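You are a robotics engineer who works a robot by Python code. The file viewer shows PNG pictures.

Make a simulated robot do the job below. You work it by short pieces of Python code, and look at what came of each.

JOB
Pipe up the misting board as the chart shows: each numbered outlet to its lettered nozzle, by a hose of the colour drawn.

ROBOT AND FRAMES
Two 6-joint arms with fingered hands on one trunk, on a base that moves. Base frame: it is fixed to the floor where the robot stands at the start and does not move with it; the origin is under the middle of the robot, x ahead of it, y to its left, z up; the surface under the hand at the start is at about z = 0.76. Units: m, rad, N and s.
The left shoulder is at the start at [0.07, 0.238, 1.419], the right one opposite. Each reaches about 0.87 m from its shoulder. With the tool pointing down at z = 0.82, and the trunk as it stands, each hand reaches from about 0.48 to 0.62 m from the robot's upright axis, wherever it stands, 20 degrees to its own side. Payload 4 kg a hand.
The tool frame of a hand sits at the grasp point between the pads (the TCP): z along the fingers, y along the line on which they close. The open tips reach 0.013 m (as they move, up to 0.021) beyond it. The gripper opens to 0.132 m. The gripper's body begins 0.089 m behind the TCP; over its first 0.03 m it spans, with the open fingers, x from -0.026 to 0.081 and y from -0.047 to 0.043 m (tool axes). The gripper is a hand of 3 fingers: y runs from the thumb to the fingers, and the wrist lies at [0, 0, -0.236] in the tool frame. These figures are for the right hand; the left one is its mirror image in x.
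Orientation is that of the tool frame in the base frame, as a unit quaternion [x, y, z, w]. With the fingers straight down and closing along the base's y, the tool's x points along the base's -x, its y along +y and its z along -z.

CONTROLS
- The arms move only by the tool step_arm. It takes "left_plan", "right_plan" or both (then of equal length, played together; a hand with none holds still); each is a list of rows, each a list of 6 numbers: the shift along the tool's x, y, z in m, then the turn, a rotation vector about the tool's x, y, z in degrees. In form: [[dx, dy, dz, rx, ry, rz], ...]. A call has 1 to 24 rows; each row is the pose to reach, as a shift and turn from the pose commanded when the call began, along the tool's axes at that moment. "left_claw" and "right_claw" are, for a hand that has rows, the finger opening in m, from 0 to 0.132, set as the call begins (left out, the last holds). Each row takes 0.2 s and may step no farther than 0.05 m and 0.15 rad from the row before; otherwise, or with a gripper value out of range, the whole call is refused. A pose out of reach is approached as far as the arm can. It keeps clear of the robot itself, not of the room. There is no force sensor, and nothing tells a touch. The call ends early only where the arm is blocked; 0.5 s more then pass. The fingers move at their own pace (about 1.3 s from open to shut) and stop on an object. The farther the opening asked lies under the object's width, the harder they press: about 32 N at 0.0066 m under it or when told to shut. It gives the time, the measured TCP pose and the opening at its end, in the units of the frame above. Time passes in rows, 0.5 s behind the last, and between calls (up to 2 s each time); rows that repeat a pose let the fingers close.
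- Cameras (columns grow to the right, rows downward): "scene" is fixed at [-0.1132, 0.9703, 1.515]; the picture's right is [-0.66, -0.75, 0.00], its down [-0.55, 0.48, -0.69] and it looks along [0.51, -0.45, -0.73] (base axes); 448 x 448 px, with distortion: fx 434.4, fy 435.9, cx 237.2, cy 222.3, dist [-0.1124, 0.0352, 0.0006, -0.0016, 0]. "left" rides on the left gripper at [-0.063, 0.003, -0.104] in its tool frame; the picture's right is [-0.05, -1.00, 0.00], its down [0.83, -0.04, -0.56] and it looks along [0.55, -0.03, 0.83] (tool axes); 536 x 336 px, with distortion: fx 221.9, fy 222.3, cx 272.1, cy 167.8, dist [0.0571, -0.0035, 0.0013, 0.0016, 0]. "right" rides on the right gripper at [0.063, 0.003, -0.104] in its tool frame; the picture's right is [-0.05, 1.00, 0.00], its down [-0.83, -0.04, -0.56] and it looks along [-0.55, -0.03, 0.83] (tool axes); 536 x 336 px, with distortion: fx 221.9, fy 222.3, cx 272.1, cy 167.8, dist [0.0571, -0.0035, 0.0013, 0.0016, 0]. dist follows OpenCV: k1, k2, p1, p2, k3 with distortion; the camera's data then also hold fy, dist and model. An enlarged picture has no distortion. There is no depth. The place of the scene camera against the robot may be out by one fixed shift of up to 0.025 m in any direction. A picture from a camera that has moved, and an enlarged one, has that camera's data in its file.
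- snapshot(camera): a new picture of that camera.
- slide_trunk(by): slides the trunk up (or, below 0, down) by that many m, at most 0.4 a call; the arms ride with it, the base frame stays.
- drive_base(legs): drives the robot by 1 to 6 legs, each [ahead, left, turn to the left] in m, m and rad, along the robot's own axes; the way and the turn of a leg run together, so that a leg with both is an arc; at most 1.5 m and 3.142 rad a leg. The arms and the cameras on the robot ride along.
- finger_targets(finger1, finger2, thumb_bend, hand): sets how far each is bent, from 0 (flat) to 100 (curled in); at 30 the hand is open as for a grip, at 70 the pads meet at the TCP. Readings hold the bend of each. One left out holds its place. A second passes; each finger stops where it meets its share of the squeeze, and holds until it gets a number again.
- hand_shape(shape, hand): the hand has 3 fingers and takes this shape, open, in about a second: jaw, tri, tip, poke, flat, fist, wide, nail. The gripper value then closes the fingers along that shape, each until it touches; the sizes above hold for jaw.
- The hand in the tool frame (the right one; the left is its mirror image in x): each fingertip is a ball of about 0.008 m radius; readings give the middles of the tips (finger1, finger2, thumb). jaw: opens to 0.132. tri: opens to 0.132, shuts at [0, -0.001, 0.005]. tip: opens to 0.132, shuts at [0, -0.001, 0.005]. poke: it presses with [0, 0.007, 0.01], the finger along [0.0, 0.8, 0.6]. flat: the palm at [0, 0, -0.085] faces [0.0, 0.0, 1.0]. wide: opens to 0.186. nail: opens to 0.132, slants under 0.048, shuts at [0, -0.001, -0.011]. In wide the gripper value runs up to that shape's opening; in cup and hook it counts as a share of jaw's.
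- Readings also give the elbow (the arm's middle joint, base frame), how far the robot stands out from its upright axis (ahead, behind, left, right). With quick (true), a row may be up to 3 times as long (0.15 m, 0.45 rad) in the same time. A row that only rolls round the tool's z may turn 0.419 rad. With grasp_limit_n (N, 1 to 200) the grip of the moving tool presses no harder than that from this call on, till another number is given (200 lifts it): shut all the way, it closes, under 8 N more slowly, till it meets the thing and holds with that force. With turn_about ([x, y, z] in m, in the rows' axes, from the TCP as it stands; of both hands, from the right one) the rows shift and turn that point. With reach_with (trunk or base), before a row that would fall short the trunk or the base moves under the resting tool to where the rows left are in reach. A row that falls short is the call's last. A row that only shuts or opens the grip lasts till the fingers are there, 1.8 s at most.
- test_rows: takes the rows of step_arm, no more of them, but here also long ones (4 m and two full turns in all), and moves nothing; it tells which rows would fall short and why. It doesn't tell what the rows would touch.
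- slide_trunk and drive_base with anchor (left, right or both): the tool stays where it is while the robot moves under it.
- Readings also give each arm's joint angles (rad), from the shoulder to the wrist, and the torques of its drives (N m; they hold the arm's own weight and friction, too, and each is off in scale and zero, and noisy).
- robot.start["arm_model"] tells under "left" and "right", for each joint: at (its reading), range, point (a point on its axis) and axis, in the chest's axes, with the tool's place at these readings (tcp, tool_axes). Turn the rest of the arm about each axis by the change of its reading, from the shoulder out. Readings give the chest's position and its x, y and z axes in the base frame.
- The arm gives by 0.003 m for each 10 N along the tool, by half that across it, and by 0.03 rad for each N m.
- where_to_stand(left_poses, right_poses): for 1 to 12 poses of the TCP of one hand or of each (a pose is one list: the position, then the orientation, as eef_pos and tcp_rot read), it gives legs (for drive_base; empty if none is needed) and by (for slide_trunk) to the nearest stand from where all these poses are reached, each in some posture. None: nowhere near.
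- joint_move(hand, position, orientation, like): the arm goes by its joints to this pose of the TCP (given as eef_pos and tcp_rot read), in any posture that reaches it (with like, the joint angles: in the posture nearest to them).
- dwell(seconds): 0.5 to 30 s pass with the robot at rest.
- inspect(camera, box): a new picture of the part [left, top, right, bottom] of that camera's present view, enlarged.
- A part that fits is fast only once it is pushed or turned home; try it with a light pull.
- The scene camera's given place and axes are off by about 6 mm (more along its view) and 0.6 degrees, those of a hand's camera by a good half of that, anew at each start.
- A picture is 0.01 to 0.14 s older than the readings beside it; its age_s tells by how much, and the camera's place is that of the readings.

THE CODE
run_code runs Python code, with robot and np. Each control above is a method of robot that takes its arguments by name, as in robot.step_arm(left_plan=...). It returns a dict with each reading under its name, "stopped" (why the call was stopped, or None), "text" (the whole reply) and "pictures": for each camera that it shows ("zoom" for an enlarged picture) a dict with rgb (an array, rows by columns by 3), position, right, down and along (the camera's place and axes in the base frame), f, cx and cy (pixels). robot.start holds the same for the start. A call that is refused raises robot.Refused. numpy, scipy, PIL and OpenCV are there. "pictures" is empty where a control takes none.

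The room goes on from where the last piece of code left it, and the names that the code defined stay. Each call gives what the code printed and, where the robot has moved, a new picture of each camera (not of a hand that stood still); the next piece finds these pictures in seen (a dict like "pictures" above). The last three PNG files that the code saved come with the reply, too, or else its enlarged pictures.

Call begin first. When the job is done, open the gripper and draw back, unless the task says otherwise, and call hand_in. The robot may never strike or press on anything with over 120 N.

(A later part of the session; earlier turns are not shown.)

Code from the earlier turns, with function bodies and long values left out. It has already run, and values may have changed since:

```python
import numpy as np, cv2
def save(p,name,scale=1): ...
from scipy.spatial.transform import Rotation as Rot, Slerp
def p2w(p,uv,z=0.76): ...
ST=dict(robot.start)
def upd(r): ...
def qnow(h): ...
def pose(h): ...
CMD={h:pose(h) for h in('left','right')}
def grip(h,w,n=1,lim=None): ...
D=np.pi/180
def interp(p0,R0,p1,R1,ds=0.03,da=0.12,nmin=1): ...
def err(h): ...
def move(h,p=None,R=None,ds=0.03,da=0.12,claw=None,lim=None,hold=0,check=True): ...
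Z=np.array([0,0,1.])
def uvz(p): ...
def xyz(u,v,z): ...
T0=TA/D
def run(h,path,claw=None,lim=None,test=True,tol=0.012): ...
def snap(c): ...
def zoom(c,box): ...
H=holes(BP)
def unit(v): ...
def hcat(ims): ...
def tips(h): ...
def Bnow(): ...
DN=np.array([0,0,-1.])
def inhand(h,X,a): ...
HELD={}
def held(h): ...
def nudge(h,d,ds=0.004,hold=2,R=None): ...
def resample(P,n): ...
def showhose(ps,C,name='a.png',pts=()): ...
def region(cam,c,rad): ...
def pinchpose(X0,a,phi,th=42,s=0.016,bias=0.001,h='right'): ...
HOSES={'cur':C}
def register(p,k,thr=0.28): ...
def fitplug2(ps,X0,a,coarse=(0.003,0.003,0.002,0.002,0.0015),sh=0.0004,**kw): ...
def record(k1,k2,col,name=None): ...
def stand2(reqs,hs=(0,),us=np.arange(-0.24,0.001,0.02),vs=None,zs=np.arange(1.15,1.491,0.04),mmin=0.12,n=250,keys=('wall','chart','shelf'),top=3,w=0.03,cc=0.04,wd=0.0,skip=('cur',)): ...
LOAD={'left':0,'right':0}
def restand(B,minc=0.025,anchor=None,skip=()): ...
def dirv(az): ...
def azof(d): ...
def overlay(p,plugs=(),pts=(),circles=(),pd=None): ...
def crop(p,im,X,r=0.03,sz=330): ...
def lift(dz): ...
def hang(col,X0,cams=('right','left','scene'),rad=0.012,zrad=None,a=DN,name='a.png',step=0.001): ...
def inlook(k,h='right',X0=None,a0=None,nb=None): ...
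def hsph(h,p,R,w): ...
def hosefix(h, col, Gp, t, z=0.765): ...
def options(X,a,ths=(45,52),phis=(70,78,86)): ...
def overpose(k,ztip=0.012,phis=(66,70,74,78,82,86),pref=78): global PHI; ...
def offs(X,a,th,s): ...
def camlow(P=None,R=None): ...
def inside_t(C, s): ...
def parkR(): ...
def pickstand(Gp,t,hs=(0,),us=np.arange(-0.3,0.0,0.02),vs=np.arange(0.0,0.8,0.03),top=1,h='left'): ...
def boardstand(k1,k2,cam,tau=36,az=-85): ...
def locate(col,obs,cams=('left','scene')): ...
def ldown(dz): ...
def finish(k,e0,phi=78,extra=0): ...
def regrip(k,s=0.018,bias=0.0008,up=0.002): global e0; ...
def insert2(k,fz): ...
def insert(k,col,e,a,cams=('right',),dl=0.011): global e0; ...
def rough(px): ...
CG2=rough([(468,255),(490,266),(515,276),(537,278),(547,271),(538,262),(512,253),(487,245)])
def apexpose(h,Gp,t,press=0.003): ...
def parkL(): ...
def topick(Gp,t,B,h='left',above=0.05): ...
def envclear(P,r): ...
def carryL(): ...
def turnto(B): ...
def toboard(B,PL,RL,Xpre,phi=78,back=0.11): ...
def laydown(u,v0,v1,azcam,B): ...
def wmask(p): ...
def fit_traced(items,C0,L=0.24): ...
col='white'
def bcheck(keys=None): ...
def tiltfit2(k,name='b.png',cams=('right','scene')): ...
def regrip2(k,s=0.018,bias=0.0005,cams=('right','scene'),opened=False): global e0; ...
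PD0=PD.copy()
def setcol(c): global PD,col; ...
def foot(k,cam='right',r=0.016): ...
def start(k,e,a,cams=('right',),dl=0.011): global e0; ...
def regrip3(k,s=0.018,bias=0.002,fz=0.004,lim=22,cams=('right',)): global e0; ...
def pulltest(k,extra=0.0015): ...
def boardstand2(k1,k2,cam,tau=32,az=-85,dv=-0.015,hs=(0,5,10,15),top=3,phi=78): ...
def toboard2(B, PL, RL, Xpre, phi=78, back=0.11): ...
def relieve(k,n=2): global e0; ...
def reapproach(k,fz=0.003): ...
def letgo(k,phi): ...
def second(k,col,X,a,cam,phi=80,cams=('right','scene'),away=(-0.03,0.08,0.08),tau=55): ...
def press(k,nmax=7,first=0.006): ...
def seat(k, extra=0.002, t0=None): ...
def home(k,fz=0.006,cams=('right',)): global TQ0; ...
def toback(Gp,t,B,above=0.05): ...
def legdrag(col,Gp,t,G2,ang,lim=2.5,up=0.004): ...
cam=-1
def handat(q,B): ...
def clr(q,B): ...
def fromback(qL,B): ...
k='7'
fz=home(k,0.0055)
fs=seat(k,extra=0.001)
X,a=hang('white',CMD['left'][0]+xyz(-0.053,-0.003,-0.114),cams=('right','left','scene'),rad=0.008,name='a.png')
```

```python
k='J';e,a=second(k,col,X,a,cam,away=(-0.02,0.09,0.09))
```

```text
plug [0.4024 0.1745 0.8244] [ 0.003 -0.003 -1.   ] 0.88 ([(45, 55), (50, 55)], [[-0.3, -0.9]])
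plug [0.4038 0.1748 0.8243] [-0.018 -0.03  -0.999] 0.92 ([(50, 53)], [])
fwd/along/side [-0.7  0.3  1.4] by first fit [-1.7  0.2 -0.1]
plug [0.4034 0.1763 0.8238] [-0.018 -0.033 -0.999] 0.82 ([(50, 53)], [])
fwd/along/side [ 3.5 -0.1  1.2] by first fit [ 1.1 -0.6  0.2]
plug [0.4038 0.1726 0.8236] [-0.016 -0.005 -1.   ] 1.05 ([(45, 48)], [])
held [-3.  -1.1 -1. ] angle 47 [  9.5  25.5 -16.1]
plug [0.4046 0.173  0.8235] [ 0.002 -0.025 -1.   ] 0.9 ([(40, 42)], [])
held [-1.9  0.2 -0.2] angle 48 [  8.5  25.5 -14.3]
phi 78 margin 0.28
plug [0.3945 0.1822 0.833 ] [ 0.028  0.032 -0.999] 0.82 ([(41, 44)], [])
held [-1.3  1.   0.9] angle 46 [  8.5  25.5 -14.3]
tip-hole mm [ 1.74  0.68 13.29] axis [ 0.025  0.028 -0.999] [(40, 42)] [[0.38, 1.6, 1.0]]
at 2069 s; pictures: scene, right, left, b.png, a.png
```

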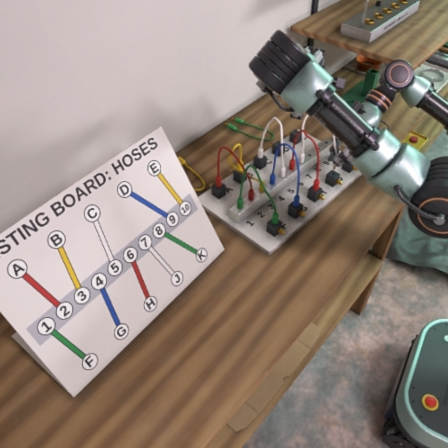

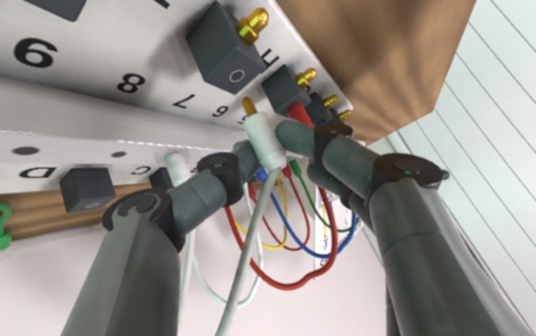

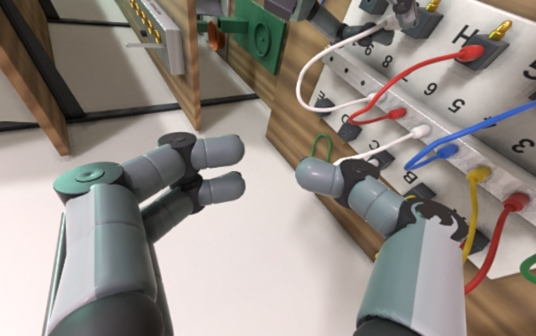

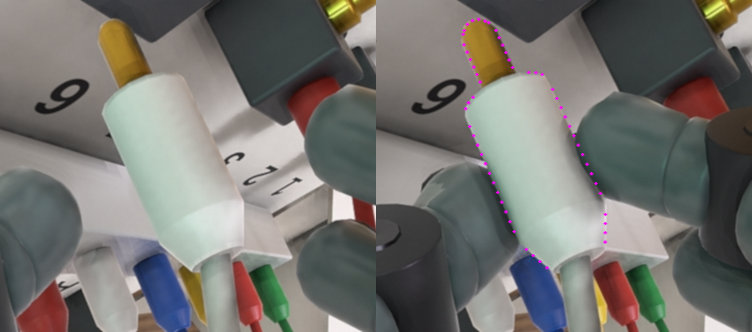

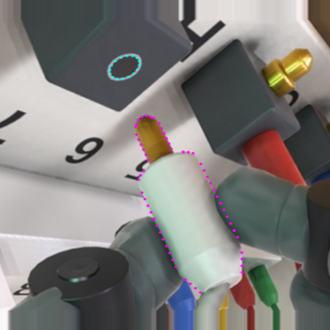

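```python
ok=start(k,e,a,cams=('right','scene'));print(ok)
if ok:fz=home(k,0.0055,cams=('right','scene'));print(fz,camlow())
```

```text
tip-hole mm [-0.56 -1.13  4.47] axis [ 0.004  0.005 -1.   ] [(36, 41), (27, 29)] [[0.32, 1.0, 1.0], [0.87, 0.4, 1.0]]
tip-hole mm [-0.61  0.43  3.72] axis [ 0.003  0.009 -1.   ] [(40, 42), (27, 30)] [[0.38, 0.5, 1.0], [0.79, 0.3, 1.0]]
face 9.4 off 0.2 axis [-0.02  0.04] [(21, 22)] 8 slip 1.2 err [-1.2 -0.1 -0.4] tq [12.8  0.4  1.   3.1]
face 6.5 off 0.0 axis [0.03 0.03] [(23, 23)] K slip 0.5 err [-0.5 -0.2 -0.2] tq [12.   0.5  1.2  2.4]
True
face [-0.   0.6  4.8] [-0.02 -0.12 -0.99] [(36, 38), (5, 11)] 0.1
face [-0.   0.6  4.8] [-0.02 -0.12 -0.99] [(36, 38), (5, 11)] 0.1
face [-1.1 -1.7  5.7] [-0.04 -0.14 -0.99] [(30, 38), (9, 13)] 2.8
offs [ 5.8 -1.6  1. ]
face [0.4 1.5 4.5] [ 0.01 -0.05 -1.  ] [(38, 38), (6, 10)] 1.4
face [-1.  -1.5  7.2] [ 0.06  0.1  -0.99] [(24, 31), (10, 12)] 1.0
face [0.3 1.6 4.5] [ 0.01 -0.03 -1.  ] [(29, 31), (4, 9)] 1.4
offs [ 3.6  0.2 -0.7]
face [-0.5 -0.3  6.4] [ 0.1   0.13 -0.99] [(31, 38), (3, 7)] 0.6
face [-0.8 -0.8  6.1] [ 0.06  0.07 -1.  ] [(28, 38), (5, 6)] 0.6
face [-0.9 -1.6  7.1] [ 0.1   0.07 -0.99] [(26, 34), (7, 7)] 1.1
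offs [-4.3 -3.2 -0.7]
face [0.1 1.  5.1] [ 0.03  0.   -1.  ] [(38, 38), (3, 7)] 1.0
face [0.1 0.9 5. ] [ 0.02 -0.02 -1.  ] [(38, 38), (2, 6)] 0.8
face [-1.  -1.3  7.1] [ 0.07  0.11 -0.99] [(25, 34), (14, 19)] 0.7
offs [5.3 1.3 1.4]
tips [11.8 -3.9 -9. ] e0 [-0.5  2.  -3.2]
8: face 6.4 off 0.8 axis [ 0.03 -0.01] [(14, 18)] K slip -3.0 err [-0.5  0.3  4.6] tq [11.5  0.4  0.9  1.5]
11: face 5.9 off 0.5 axis [ 0.05 -0.02] [(13, 18)] K slip -3.1 err [ 0.8 -0.1  5.7] tq [8.4 0.4 1.2 0.6]
14: face 6.3 off 0.9 axis [ 0.04 -0.01] [(13, 17)] K slip -4.9 err [0.1 1.7 8.3] tq [ 8.   1.3  0.9 -1. ]
17: face 6.1 off 1.1 axis [ 0.03 -0.01] [(14, 17)] K slip -4.2 err [ 1.1  0.9 10.7] tq [ 5.6  1.8  1.4 -2.6]
STOPPED None (array([-0.0002, -0.    ,  0.0128]), array([ 0.3707, -0.6082,  0.1574])) t: 2088.7
left_eef_pos: [0.3869, 0.3421, 1.0741]
left_tcp_rot: [0.87, 0.178, 0.093, 0.45]
left_width: 0.0249
left_shape: nail
left_bend: [68.0, 68.0, 51.0]
left_fingertips: [[-0.0124, 0.0215, -0.0106], [0.0122, 0.0211, -0.0111], [-0.0003, -0.0218, -0.0123]]
left_joint angles: [1.107, 0.021, 0.0, 1.007, 1.011, -1.82, -1.08]
left_joint torques: [14.7, -0.75, 0.68, 4.55, 0.55, 0.05, 0.2]
left_elbow: [0.0392, 0.4247, 1.0739]
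right_eef_pos: [0.3644, 0.2352, 0.8334]
right_tcp_rot: [-0.446, 0.804, 0.336, 0.206]
right_width: 0.0043
right_shape: jaw
right_bend: [66.0, 76.0, 69.0]
right_fingertips: [[0.0123, 0.0135, 0.008], [-0.0121, -0.0032, -0.0002], [-0.0001, -0.0073, 0.0011]]
right_joint angles: [0.497, -0.096, 0.0, 1.398, 0.651, -1.536, -2.133]
right_joint torques: [3.05, 2.27, 0.94, -3.52, -1.92, -1.49, -0.19]
right_elbow: [0.0677, -0.0401, 0.9238]
right joints allow a turn about the tool's z of: [5.061, -0.873]
trunk travel left (down, up): [-0.635, 0.305]
robot x, y, heading: [-0.2334, 0.0758, 0.32]
stands out: [0.71, 0.256, 0.306, 0.298]
chest position: [-0.2308, 0.0767, 1.1888]
chest axes: [[0.9488, 0.3159, -0.0005], [-0.3159, 0.9488, 0.0001], [0.0005, 0.0, 1.0]]
Traceback (most recent call last):
  File "code330", line 4, in press
    nudge('right',[0,0,-(first if i==0 else 0.003)],ds=0.002,hold=2)
    ~~~~~^^^^^^^^^^^^^^^^^^^^^^^^^^^^^^^^^^^^^^^^^^^^^^^^^^^^^^^^^^^
  File "code56", line 3, in nudge
    def nudge(h,d,ds=0.004,hold=2,R=None): return move(h,CMD[h][0]+np.array(d,float),R,ds=ds,hold=hold,check=False)
                                                  ~~~~^^^^^^^^^^^^^^^^^^^^^^^^^^^^^^^^^^^^^^^^^^^^^^^^^^^^^^^^^^^^^
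  File "code6", line 51, in move
    return run(h,path+[path[-1]]*hold,claw,lim)
  File "code23", line 16, in run
    print('STOPPED',r['stopped'],e,r['text'][:1500]);CMD[h]=pose(h);raise RuntimeError('stopped')
                                                                    ^^^^^^^^^^^^^^^^^^^^^^^^^^^^^
RuntimeError: stopped
at 2089 s; pictures: scene, right, a.png, b.png
```

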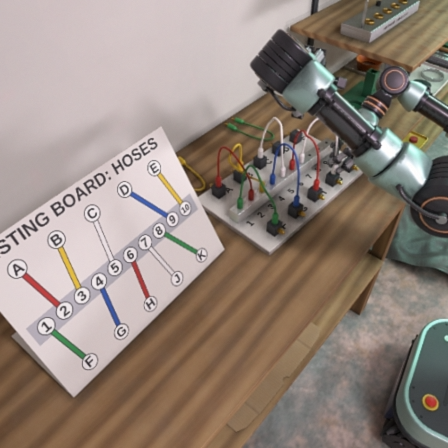

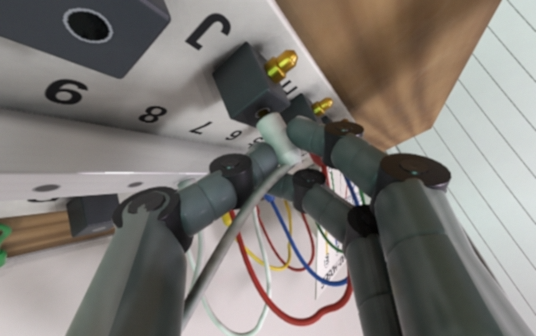

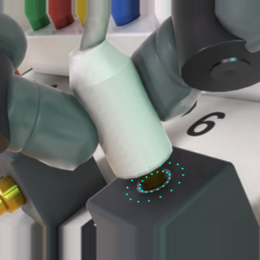

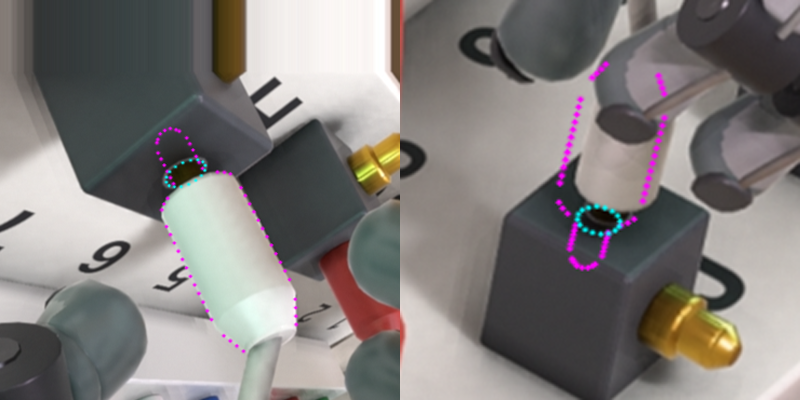

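```python
Rcmd=pinchpose(H[k],DN,T0+PHI,46,0.018,0.002)[1];print(Rot.from_matrix(pose('right')[1]@Rcmd.T).as_rotvec()/D)
CMD['right']=(pose('right')[0]-np.array([-0.0002,0,0.0128]),Rcmd)
r=upd(robot.step_arm(right_plan=[list(Rcmd.T@np.array([0,0,0.004*i]))+[0,0,0] for i in(1,2,2,2)]));CMD['right']=(CMD['right'][0]+[0,0,0.008],Rcmd)
print(np.round(uvz(err('right')[0])*1000,1),np.round(ST['right_joint torques'][:4],1))
zs=[region(cm,H[k]+[0,0,0.02],0.04) for cm in('right','left','scene')]
save(hcat([crop(z,overlay(z,[(H[k]+[0,0,0.006],DN)],circles=[(H[k],0.0036)]),H[k]+[0,0,0.015],0.04,400) for z in zs]),'a.png')
```

```text
[ 0.3707 -0.6082  0.1574]
[0.7 0.2 6. ] [ 9.6 -0.7  1.2  0.9]
at 2090 s; pictures: scene, a.png
```

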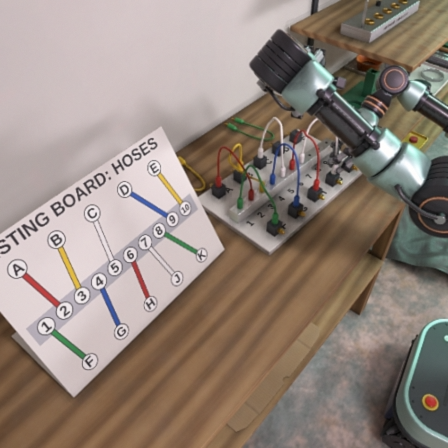

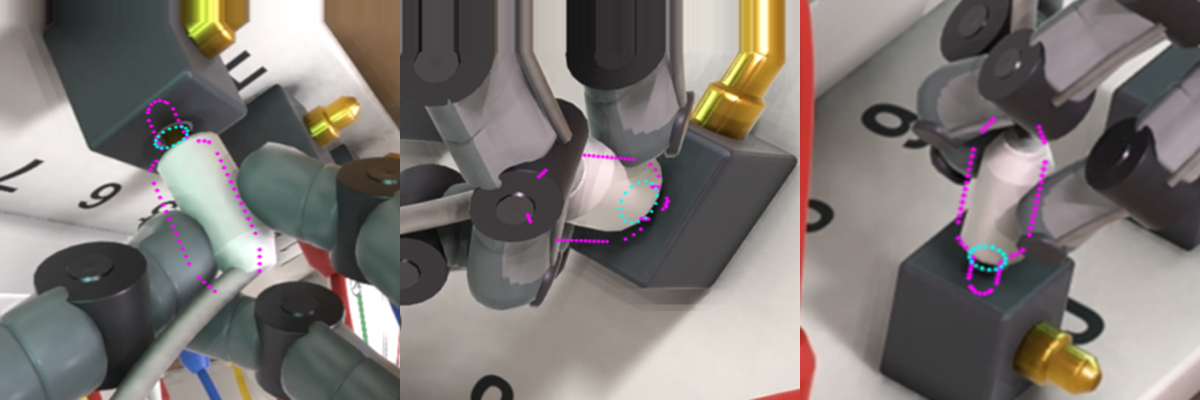

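```python
nudge('right',[0,0,0.006],ds=0.003,hold=1);grip('right',0.032,n=3,lim=18)
pp,R=pinchpose(H[k]+[0,0,0.005],DN,T0+PHI,46,0.018,0.002);move('right',pp,R,ds=0.004,hold=3,check=False)
def look3(k,fz=0.005,cams=('right','left','scene')):
    zs=[region(cm,H[k]+[0,0,0.02],0.04) for cm in cams];print([register(z,k,0.33) for z in zs])
    save(hcat([crop(z,overlay(z,[(H[k]+[0,0,fz],DN)],circles=[(H[k],0.0036)]),H[k]+[0,0,0.015],0.04,400) for z in zs]),'a.png');return zs
zs=look3(k);print(np.round(uvz(err('right')[0])*1000,1))
for dr in(0,0.00012,0.00025):
    PD=PD0+dr*np.array([1,0,0,1,0,0,0,0]);X,a,inl=fitplug2(zs,H[k]+[0,0,0.005],DN,parts='bcr',coarse=(0.003,0.002,0.0015),sh=0.0004);print(dr,np.round(uvz(X-H[k])*1000,1),np.round(uvz(a),2),inl)
setcol('white')
```

```text
[(0.56, np.float64(0.9), 'reg'), (0.16, np.float64(2.5), 'no'), (0.42, np.float64(2.4), 'reg')]
[-0.5  2.  -2.5]
0 [-1.2 -1.8  6.3] [ 0.04 -0.02 -1.  ] ([(33, 38), (17, 18), (13, 15)], [[0.7, -0.1], [-0.2, -0.7]])
0.00012 [-1.1 -1.5  6.2] [ 0.03 -0.02 -1.  ] ([(37, 38), (17, 18), (13, 16)], [[0.8, -0.4], [-0.1, -0.9]])
0.00025 [-0.9 -0.8  5.9] [ 0.03 -0.02 -1.  ] ([(36, 38), (18, 19), (7, 12)], [[0.7, -1.0], [0.1, -0.2]])
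at 2093 s; pictures: scene, right, a.png
```

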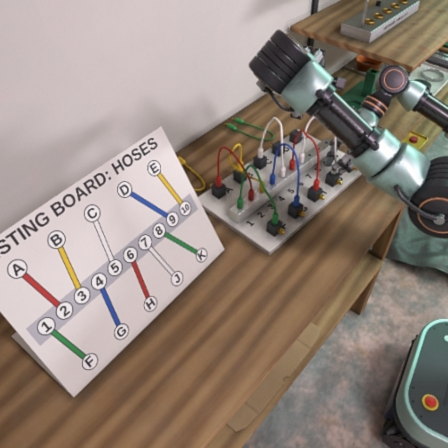

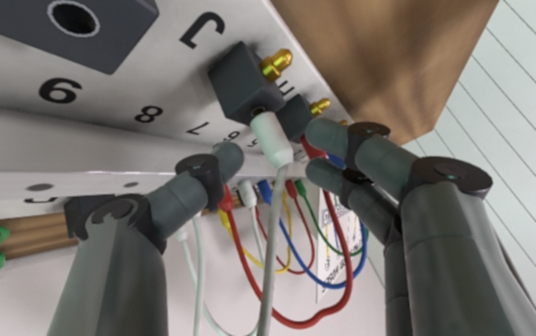

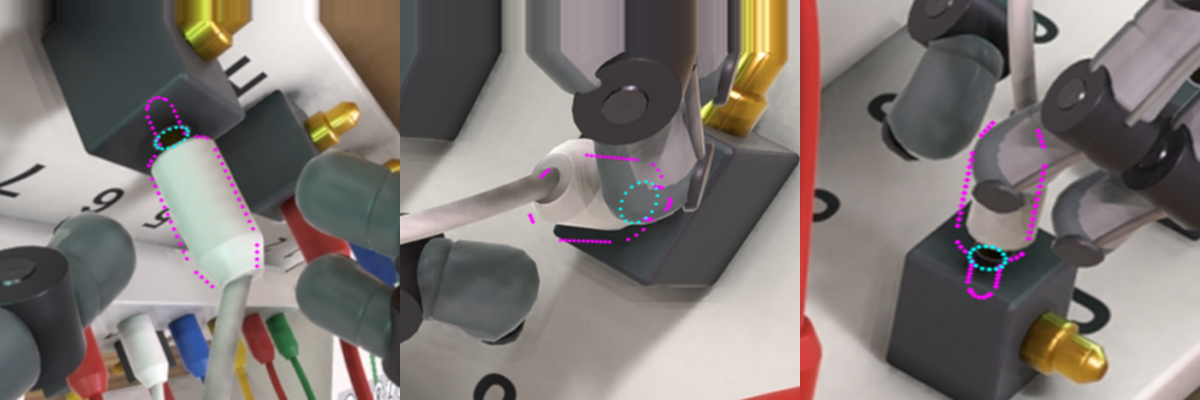

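```python
def centre(k,X,a,s=0.018,bias=0.002,side=-0.002):
    f=dirv(PHI);sd=np.cross(DN,f)
    for i in range(3):
        o=offs(X,a,47,s);print('offs',np.round(np.array(o)*1000,1))
        d=f*(o[0]-bias)+a*o[1]+sd*(o[2]-side)
        if abs(o[0]-bias)<0.0008 and abs(o[1])<0.002 and abs(o[2]-side)<0.001:break
        nudge('right',0.8*d,ds=0.003,hold=3)
X=H[k]+xyz(-0.0009,-0.001,0.006);a=unit(xyz(0.03,-0.02,-1))
centre(k,X,a)
grip('right',0.0,n=3,lim=28);HELD['right']=inhand('right',X,a);e0=err('right')[0];TQ0=ST['right_joint torques'][0]
print('tips',np.round(np.array(ST['right_fingertips'])[:,1]*1000,1),'e0',np.round(uvz(e0)*1000,1))
def look3(k,fz=0.005,cams=('right','left','scene')):
    zs=[region(cm,H[k]+[0,0,0.02],0.04) for cm in cams]
    save(hcat([crop(z,overlay(z,[(H[k]+[0,0,fz],DN)],circles=[(H[k],0.0036)]),H[k]+[0,0,0.015],0.04,400) for z in zs]),'a.png');return zs
zs=look3(k,0.006)
```

```text
offs [-0.3 -3.9 -0.5]
offs [ 3.3  2.  -0.7]
offs [ 2.3 -2.3 -3.3]
tips [14.5 -2.3 -7. ] e0 [-0.4  0.7 -2.3]
at 2098 s; pictures: scene, right, a.png
```

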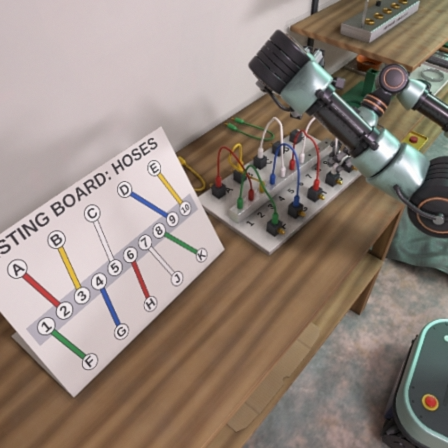

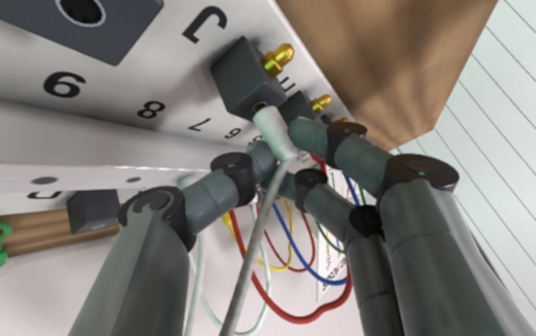

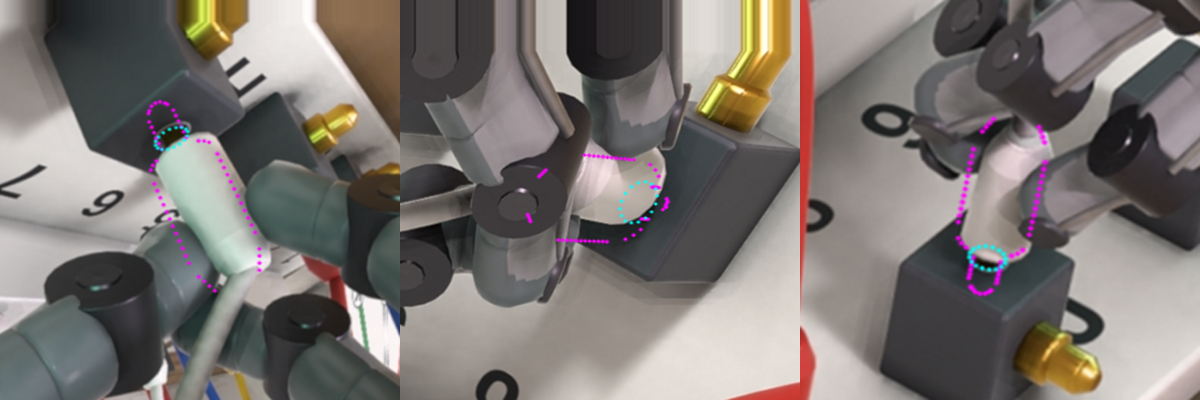

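```python
nudge('right',xyz(0.0035,0,-0.002),ds=0.002,hold=3)
zs=look3(k,0.006);X,a,inl=fitplug2(zs,H[k]+[0,0,0.006],unit(xyz(0.06,-0.03,-1)),parts='bcr',coarse=(0.003,0.002,0.0015),sh=0.0004);print(np.round(uvz(X-H[k])*1000,1),np.round(uvz(a),2),inl,np.round(uvz(err('right')[0])*1000,1),np.round(np.array(ST['right_fingertips'])[:,1]*1000,1))
```

```text
[-0.6 -0.5  5.6] [ 0.05 -0.04 -1.  ] ([(19, 22), (8, 11), (23, 26)], [[-0.0, -0.7], [-0.0, 0.3]]) [-1.   0.4 -1.9] [15.4 -1.5 -6. ]
at 2100 s; pictures: scene, a.png
```

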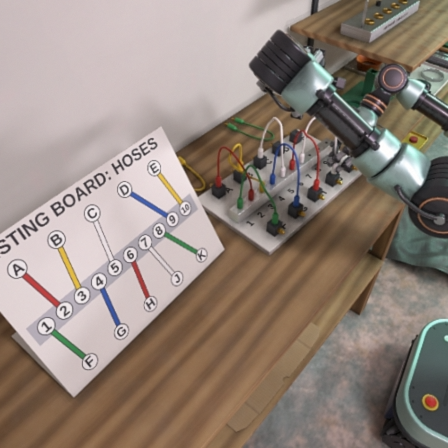

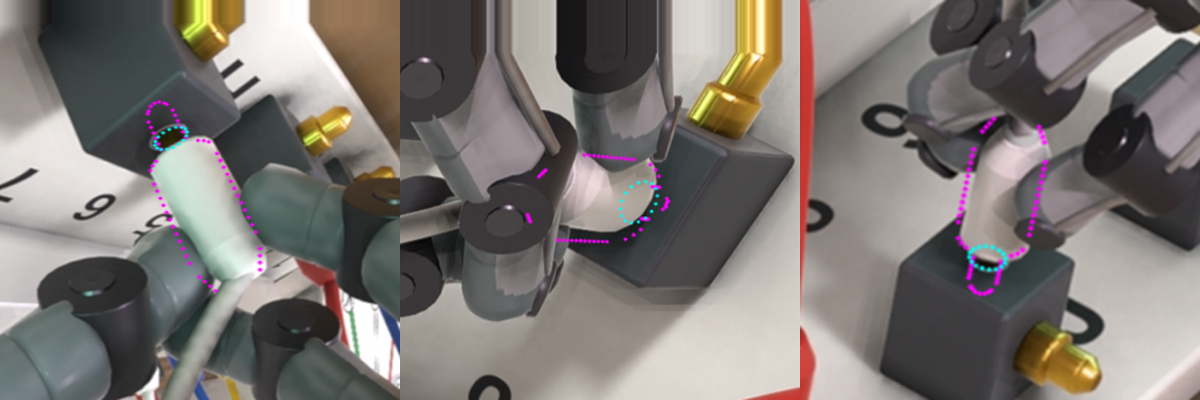

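```python
def pnudge(d,hold=2):
    P,R=CMD['right'];path=interp(P,R,P+np.array(d,float),R,0.002,0.1);return run('right',path+[path[-1]]*hold,tol=0.022)
def press(k,nmax=7,first=0.006):
    ims=[];z0=CMD['right'][0][2];n=0
    for i in range(nmax):
        pnudge([0,0,-(first if i==0 else 0.003)])
        print(round((z0-CMD['right'][0][2])*1000),end=': ');fz,a,im=inlook(k,X0=H[k]+[0,0,max(0,held('right')[0][2]-H[k][2]+0.002)],a0=DN);ims.append(foot(k));ee=err('right')[0];ez=ee[2]
        slip=H[k][2]+max(fz,0)-held('right')[0][2];n+=fz<0.001
        if n>=2 or (n and ez>0.007) or slip>0.0085 or ez>0.0145 or np.linalg.norm(ee[:2])>0.005:break
    save(hcat(ims[-4:]),'a.png')
    if ez>0.0105:pnudge([0,0,ez-0.009],hold=1)
    return fz
HELD['right']=inhand('right',X,a);nudge('right',xyz(0.001,0,0),hold=0)
fz=press(k,nmax=7,first=0.008);print(fz)
```

```text
8: face 6.2 off 0.4 axis [ 0.04 -0.02] [(22, 23)] K slip -2.8 err [-0.3  1.4  2.8] tq [10.   2.1  1.1  0.7]
11: face 5.2 off 0.5 axis [ 0.04 -0.01] [(22, 22)] - slip -2.4 err [-0.1  1.7  5.3] tq [ 9.   1.9  1.2 -0.3]
14: face 4.3 off 0.4 axis [ 0.03 -0.01] [(23, 23)] K slip -2.4 err [-0.7 -0.6  7.2] tq [ 7.   2.2  1.  -1. ]
17: face 0.2 off 0.5 axis [ 0.03 -0.01] [(22, 22)] K slip -2.6 err [ 0.7 -0.5  6. ] tq [ 8.4  0.8  0.9 -0.6]
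20: face 0.5 off 0.5 axis [ 0.03 -0.01] [(22, 22)] K slip -3.8 err [ 0.1 -0.8  8.8] tq [ 6.7  2.4  1.3 -1.8]
0.0004715188062182074
at 2105 s; pictures: scene, right, a.png
```

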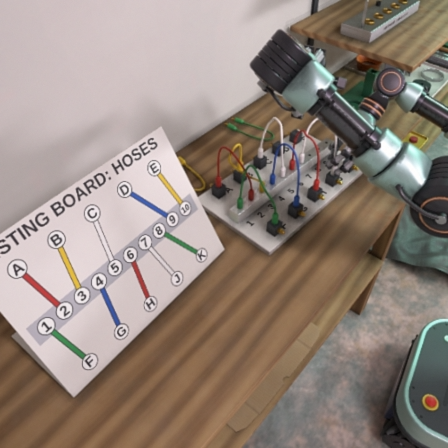

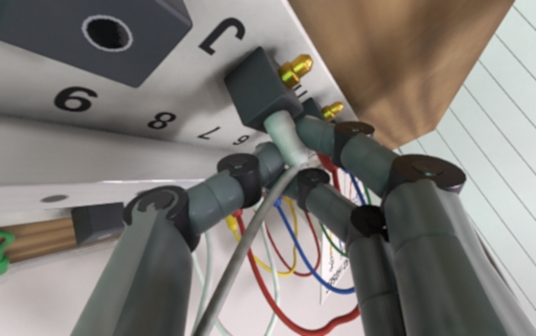

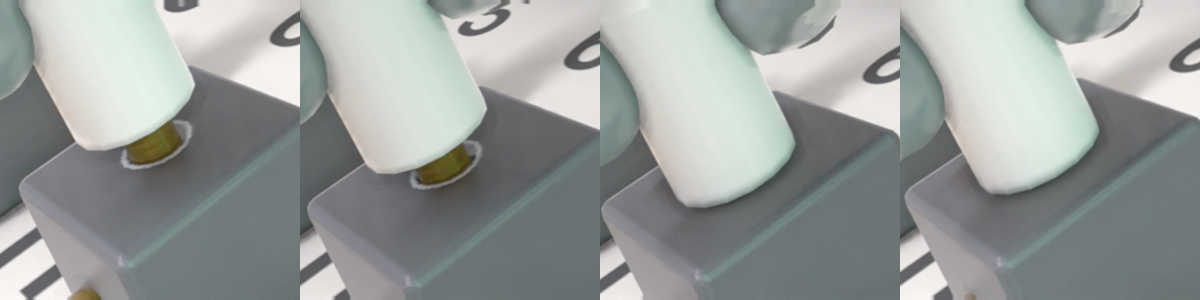

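```python
fs=seat(k,extra=0.001)
if len(fs)==3 and fs[2]<0.0012:
    letgo(k,PHI);nudge('right',-0.04*dirv(PHI)+[0,0,0.04],ds=0.02,hold=1)
    USED=[('1','F'),('2','A'),('3','B'),('4','G'),('5','C'),('6','H'),('7','J')]
    record('7','J','white',name='c.png')
```

```text
pressed face 0.5 off 0.5 axis [ 0.03 -0.01] [(20, 21)] K slip -4.3 err [ 0.2 -0.8  9.4] tq [ 5.2  1.8  1.2 -2.3]
pull 15.3 face -0.2 off 0.3 axis [ 0.02 -0.01] [(23, 23)] K slip -3.0 err [-0.5 -0.3 -2.9] tq [13.5 -1.4  1.1  4. ]
again face -0.5 off 0.0 axis [ 0.03 -0.01] [(20, 21)] K slip -3.0 err [ 0.3 -0.7  8.7] tq [ 4.7  1.6  1.2 -2.7]
free face -0.3 off 0.4 axis [0. 0.] [(34, 38)] - slip 15.1 err [-0.7 -0.4 -2.3] tq [14.8  1.7  1.4  4.1]
arch top [0.447  0.1757 0.9284] 40.0
at 2119 s; pictures: scene, right, b.png, a.png, c.png
```

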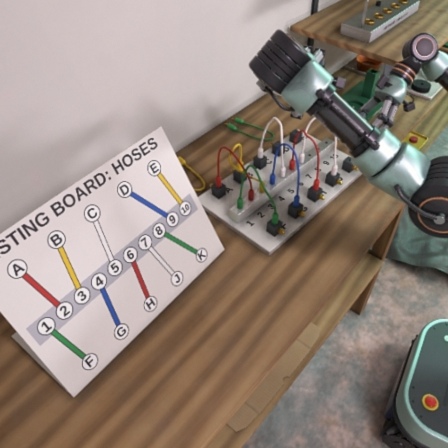

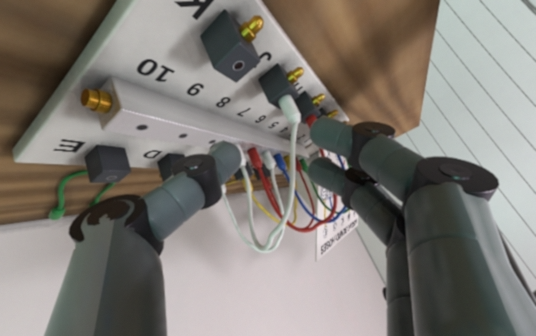

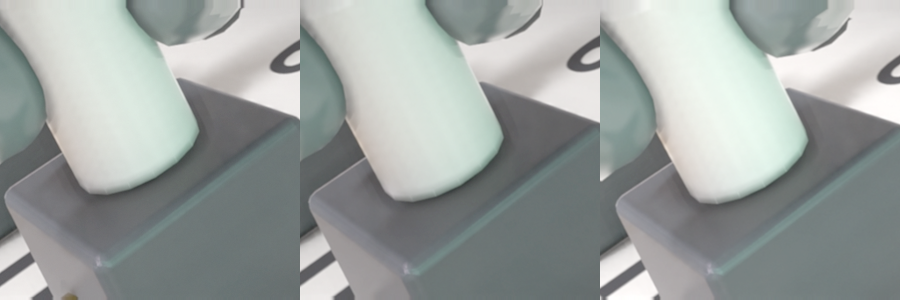

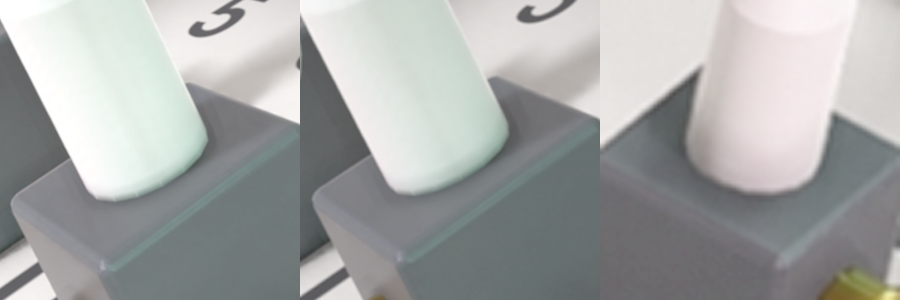

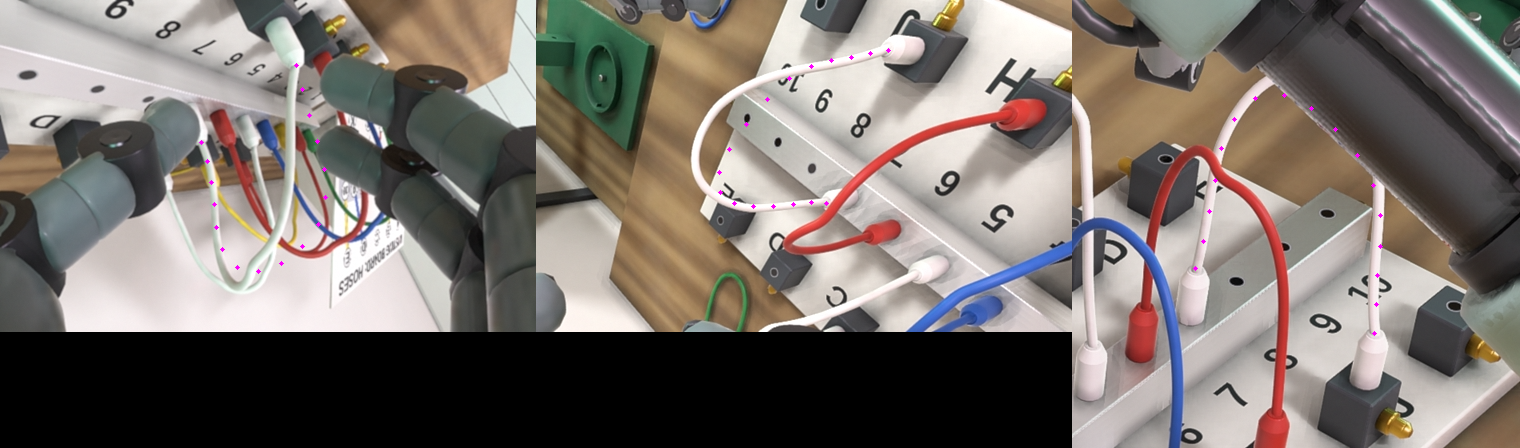

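```python
c=(H['7']+H['J'])/2+[0,0,0.07];ps=[region(cm,c,0.1) for cm in('right','left','scene')]
items=[(ps[0],[(297,65),(293,120),(288,180),(280,235),(262,278),(240,290),(222,265),(213,200),(205,145)]),(ps[1],[(x-536,y) for x,y in[(888,52),(850,57),(810,65),(770,77),(725,97),(700,130),(695,165),(712,198),(750,208),(800,205),(825,203)]]),(ps[2],[(x-1072,y) for x,y in[(1196,268),(1205,220),(1220,150),(1240,105),(1265,82),(1378,185),(1380,250),(1376,330)]])]
Cj=fit_traced(items,HOSES['7J'],L=0.25);print(np.round([uvz(c_) for c_ in Cj[::2]],3));HOSES['7J']=Cj;showhose(ps,Cj,'a.png')
setcol('green')
for s_ in(0.107,0.137):
    Gp,t=inside_t(CG2,s_);print(np.round(uvz(Gp),3),azof(t))
```

```text
12.397223803003481
[[0.48  0.199 0.837]
 [0.483 0.191 0.867]
 [0.486 0.181 0.897]
 [0.479 0.168 0.924]
 [0.454 0.154 0.934]
 [0.428 0.152 0.917]
 [0.414 0.16  0.89 ]
 [0.402 0.171 0.863]
 [0.392 0.184 0.835]]
[0.647 0.129 0.765] -148.48524302684598
[0.638 0.104 0.765] -67.13035175264025
at 2119 s; pictures: a.png
```

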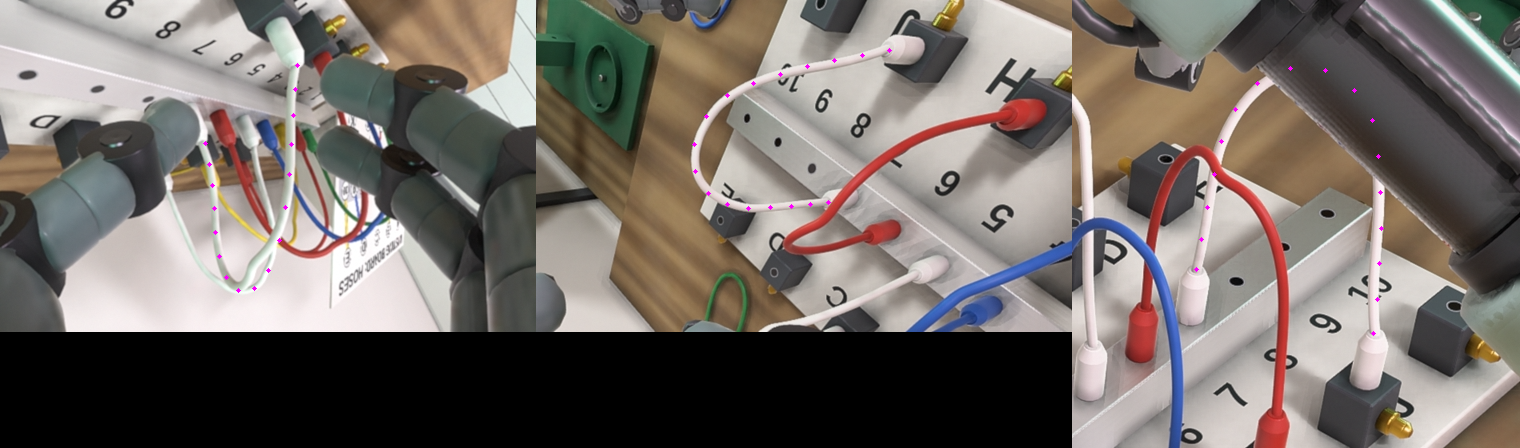

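```python
ub=unit(H['A']-H['F']);ub=unit(np.cross(unit(H['1']-H['10']),Z));print(uvz(ub))
def finepts():
    P=[]
    vb=np.cross(Z,ub)
    for k_ in 'ABCDEFGHJK':
        sg=1 if k_ in 'ABCDE' else -1
        for du in(-0.013,0,0.013):
            for dv in(-0.013,0,0.013):
                for dz in(0,-0.012,-0.024):P.append(H[k_]+ub*du+vb*dv+[0,0,dz])
        for du in(0.018,0.024,0.03,0.036):
            for dv in(-0.005,0.005):
                for dz in(-0.011,-0.02):P.append(H[k_]+ub*du*sg+vb*dv+[0,0,dz])
    return np.array(P)
def fineclear(p,R,w=0.016):
    P,r=hsph('left',p,R,w);return float((np.linalg.norm(P[:,None]-finepts()[None],axis=2)-r[:,None]).min())
for s_ in(0.095,0.1,0.107):
    Gp,t=inside_t(CG2,s_);print(s_,np.round(uvz(Gp),3),round(azof(t)),round(fineclear(*apexpose('left',Gp,t)),4))
Gp,t=inside_t(CG2,0.102);pp,R=apexpose('left',Gp,t)
o=stand2([('left',pp,R,False),('left',pp+[0,0,0.06],R,False)],hs=(-70,-60,-50,-40,-30,-20,-10,0),us=np.arange(-0.16,0.0,0.02),vs=np.arange(0.0,0.3,0.02),zs=np.arange(1.15,1.34,0.03),top=6,cc=0.05,w=0.014)
for x in o:print(np.round(x[0],2),x[1],x[2],np.round(x[3],1))
z=region('scene',xyz(0.62,0.13,0.78),0.06);save(overlay(z,pts=list(finepts()[[i for i in range(len(finepts())) if 129<=i<215]])),'a.png',1.5)
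```

```text
[ 0.9981 -0.0616 -0.    ]
0.095 [0.657 0.135 0.765] -150 0.016
0.1 [0.653 0.133 0.765] -149 0.0109
0.107 [0.647 0.129 0.765] -148 0.0054
[ -0.1    0.04 -50.     1.27] 0.43 {'wall': 0.094, 'chart': 0.274, 'shelf': 0.235, 'hose': 0.053, 'arm': 0.053} [ 0.2  0.9  1.   0.8 -1.4 -0.6]
[ -0.1    0.06 -50.     1.27] 0.42 {'wall': 0.094, 'chart': 0.266, 'shelf': 0.235, 'hose': 0.051, 'arm': 0.051} [ 0.3  0.8  0.9  0.8 -1.4 -0.6]
[ -0.1    0.02 -50.     1.27] 0.42 {'wall': 0.094, 'chart': 0.279, 'shelf': 0.235, 'hose': 0.055, 'arm': 0.055} [ 0.2  0.9  1.   0.9 -1.4 -0.6]
[ -0.1    0.   -50.     1.27] 0.37 {'wall': 0.094, 'chart': 0.284, 'shelf': 0.235, 'hose': 0.057, 'arm': 0.057} [ 0.1  0.9  0.9  0.9 -1.3 -0.7]
[ -0.08   0.16 -60.     1.3 ] 0.46 {'wall': 0.094, 'chart': 0.219, 'shelf': 0.236, 'hose': 0.059, 'arm': 0.059} [ 0.1  0.8  1.   0.9 -1.3 -0.4]
[ -0.08   0.18 -60.     1.3 ] 0.46 {'wall': 0.094, 'chart': 0.214, 'shelf': 0.235, 'hose': 0.056, 'arm': 0.056} [ 0.2  0.8  1.   0.8 -1.3 -0.4]
at 2119 s; pictures: a.png
```

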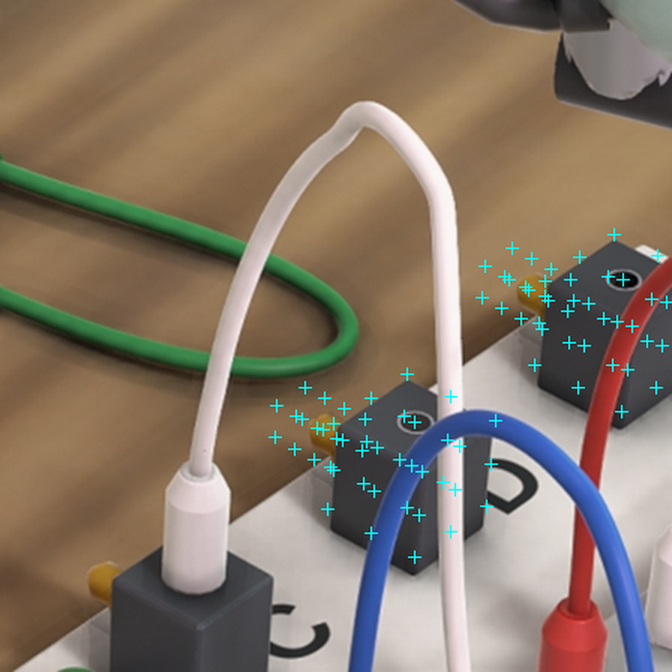

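```python
def clearout():
    restand(np.r_[Bnow()[:3],1.47],minc=0.0);parkR();carryL()
    if Bnow()[1]<0.17:restand([Bnow()[0],0.19,Bnow()[2],1.47],minc=0.01)
clearout();PS=snap('scene');bcheck()
Gp,t=inside_t(CG2,0.104);B=np.array([-0.08,0.16,-60,1.30]);toback(Gp,t,B)
q=region('left',Gp,0.06);showhose([q],CG2,'a.png',pts=[Gp])
```

```text
trunk [-0.2273, 0.0783, 1.4676] None
base [-0.2211  0.1901 10.0919] None
{'8': [-0.2, 0.1], '9': [-0.1, 0.1], '10': [-0.2, 0.1], 'E': [-0.1, 0.0], 'K': [-0.2, 0.1]}
base [ -0.1692   0.2203 -34.8279] None
base [ -0.0808   0.1563 -60.1527] None
trunk [-0.0993, 0.1443, 1.3001] None
at 2148 s; pictures: scene, right, left, s.png, a.png
```

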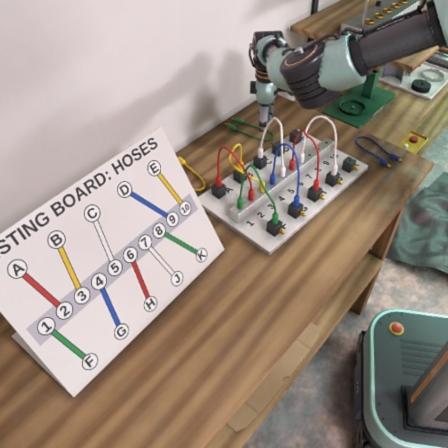

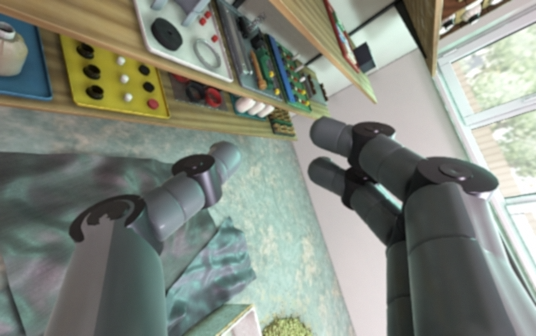

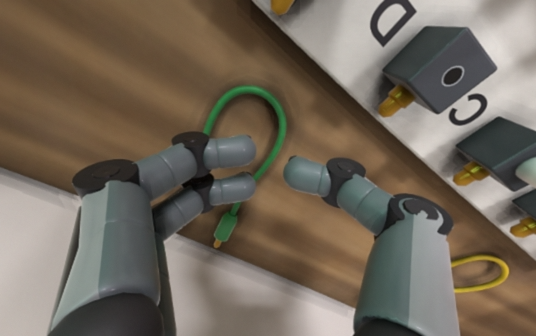

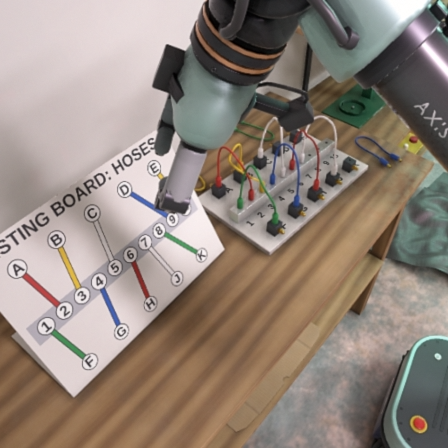

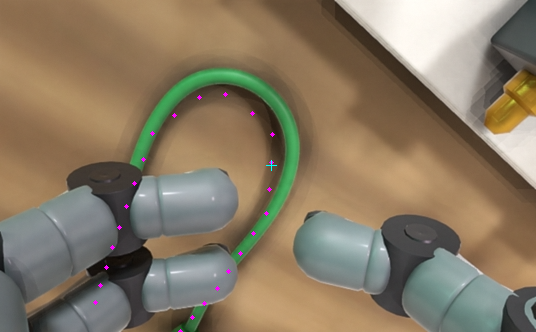

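```python
pts=[CG2[0]]+[p2w(q,uv,0.765) for uv in[(215,293),(235,262),(258,232),(275,205),(287,178),(291,150),(289,126),(280,105),(267,91),(250,82),(220,76),(198,78),(180,86),(164,100),(152,118),(143,140),(137,160)]]+[CG2[-1]]
C=resample(np.array(pts),49);print(np.round([uvz(c)[:2] for c in C[::4]],3).tolist(),np.linalg.norm(np.diff(C,axis=0),axis=1).sum())
for s_ in(0.1,0.105,0.11):
    Gp,t=inside_t(C,s_);print(s_,np.round(uvz(Gp),3),round(azof(t)),round(fineclear(*apexpose('left',Gp,t)),4))
Gp,t=inside_t(C,0.105);showhose([q],C,'a.png',pts=[Gp])
```

```text
[[0.751, 0.144], [0.729, 0.144], [0.706, 0.144], [0.684, 0.143], [0.662, 0.141], [0.641, 0.133], [0.629, 0.115], [0.637, 0.095], [0.658, 0.088], [0.68, 0.092], [0.702, 0.096], [0.724, 0.101], [0.746, 0.105]] 0.26868268198783213
0.1 [0.651 0.139 0.765] -160 0.018
0.105 [0.647 0.137 0.765] -154 0.0088
0.11 [0.642 0.134 0.765] -147 -0.0009
at 2148 s; pictures: a.png
```

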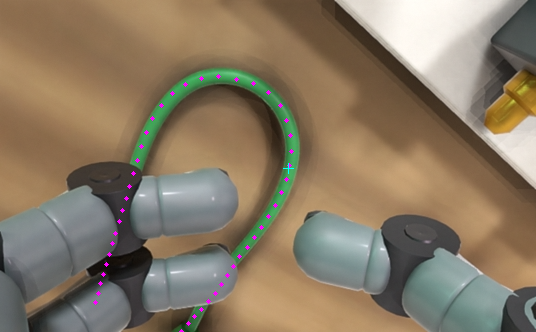

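```python
print(np.round(uvz(p2w(seen['left'],(232,214),0.768)),3))
pp,R=apexpose('left',Gp,t);move('left',pp+[0,0,0.04],R,ds=0.012,hold=2)
def apexpick(h,col,Gp,t,w=0.014,lift_=0.02,tilt=None):
    p,R=apexpose(h,Gp,t);move(h,p+[0,0,0.014],R,ds=0.012,hold=3,claw=w)
    G2=hosefix(h,col,Gp,t);e=G2-(tips(h)[:2].mean(0)+tips(h)[2])/2;e[2]=0;nudge(h,e+[0,0,-0.014],ds=0.004)
    dz=tips(h)[:,2].mean()-0.7674
    if dz>0.0007:nudge(h,[0,0,-min(0.002,dz+0.0005)],hold=2)
    print('fix',np.round((G2-Gp)*1000,1),'err',np.round(err(h)[0]*1000,1),tips(h)[:,2])
    z1=zoom(h,[190,100,350,210]);grip(h,0.0,n=3,lim=5);print(np.round(np.array(ST[h+'_fingertips'])[:,1:].ravel()*1000,1))
    nudge(h,[0,0,lift_],ds=0.006);z3=zoom(h,[190,100,350,210]);save(hcat([z['rgb'][:,70:-70] for z in(z1,z3)]),'a.png')
apexpick('left','green',Gp,t,w=0.014,lift_=0.03)
```

```text
[0.732 0.145 0.768]
fix [ 0.1 -0.2  0. ] err [-3.1 -0.7  3. ] [0.7682 0.7684 0.7693]
[  6.3  -9.9   6.8  -9.4 -11.7 -11.1]
at 2156 s; pictures: scene, left, a.png
```

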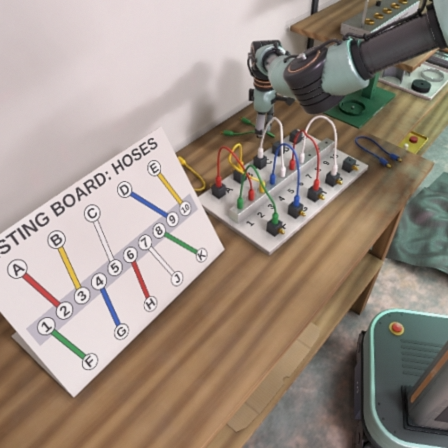

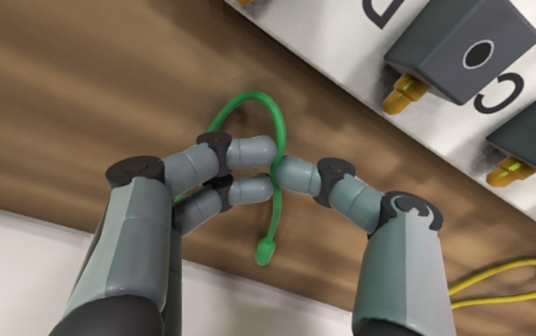

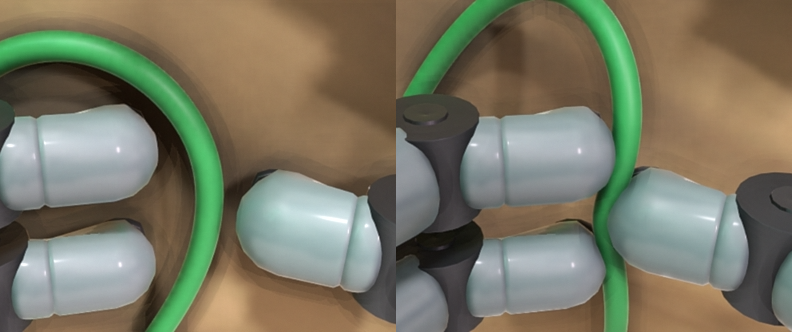

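```python
nudge('left',xyz(0.025,-0.005,0.04),ds=0.01,hold=0);lift(0.175);LOAD['left']=0.19;robot.dwell(seconds=0.5)
z=region('scene',pose('left')[0]-[0,0,0.06],0.13);z2=snap('left');save(hcat([z['rgb'],z2['rgb']]),'a.png');print(uvz(pose('left')[0]),np.round(qnow('left'),2))
for cam_ in(1,-1):Bb=boardstand2('8','K',cam_,34,dv=0.0)
```

```text
[0.6725 0.1312 0.9987] [ 0.08  1.    1.14  1.01 -1.42 -0.44]
[-0.22  0.07 10.    1.19] 0.22 {'wall': 0.279, 'chart': 0.265, 'shelf': 0.032, 'hose': 0.005, 'arm': 0.039}
[-0.22  0.06 10.    1.19] 0.21 {'wall': 0.279, 'chart': 0.265, 'shelf': 0.032, 'hose': 0.005, 'arm': 0.039}
[-0.22  0.08 10.    1.19] 0.21 {'wall': 0.279, 'chart': 0.265, 'shelf': 0.032, 'hose': 0.005, 'arm': 0.04}
[-0.22  0.07 10.    1.19] 0.22 {'wall': 0.279, 'chart': 0.266, 'shelf': 0.032, 'hose': -0.002, 'arm': 0.039}
[-0.22  0.06 10.    1.19] 0.21 {'wall': 0.279, 'chart': 0.266, 'shelf': 0.032, 'hose': -0.002, 'arm': 0.039}
[-0.22  0.08 10.    1.19] 0.21 {'wall': 0.279, 'chart': 0.266, 'shelf': 0.032, 'hose': -0.002, 'arm': 0.04}
at 2161 s; pictures: scene, right, left, a.png
```

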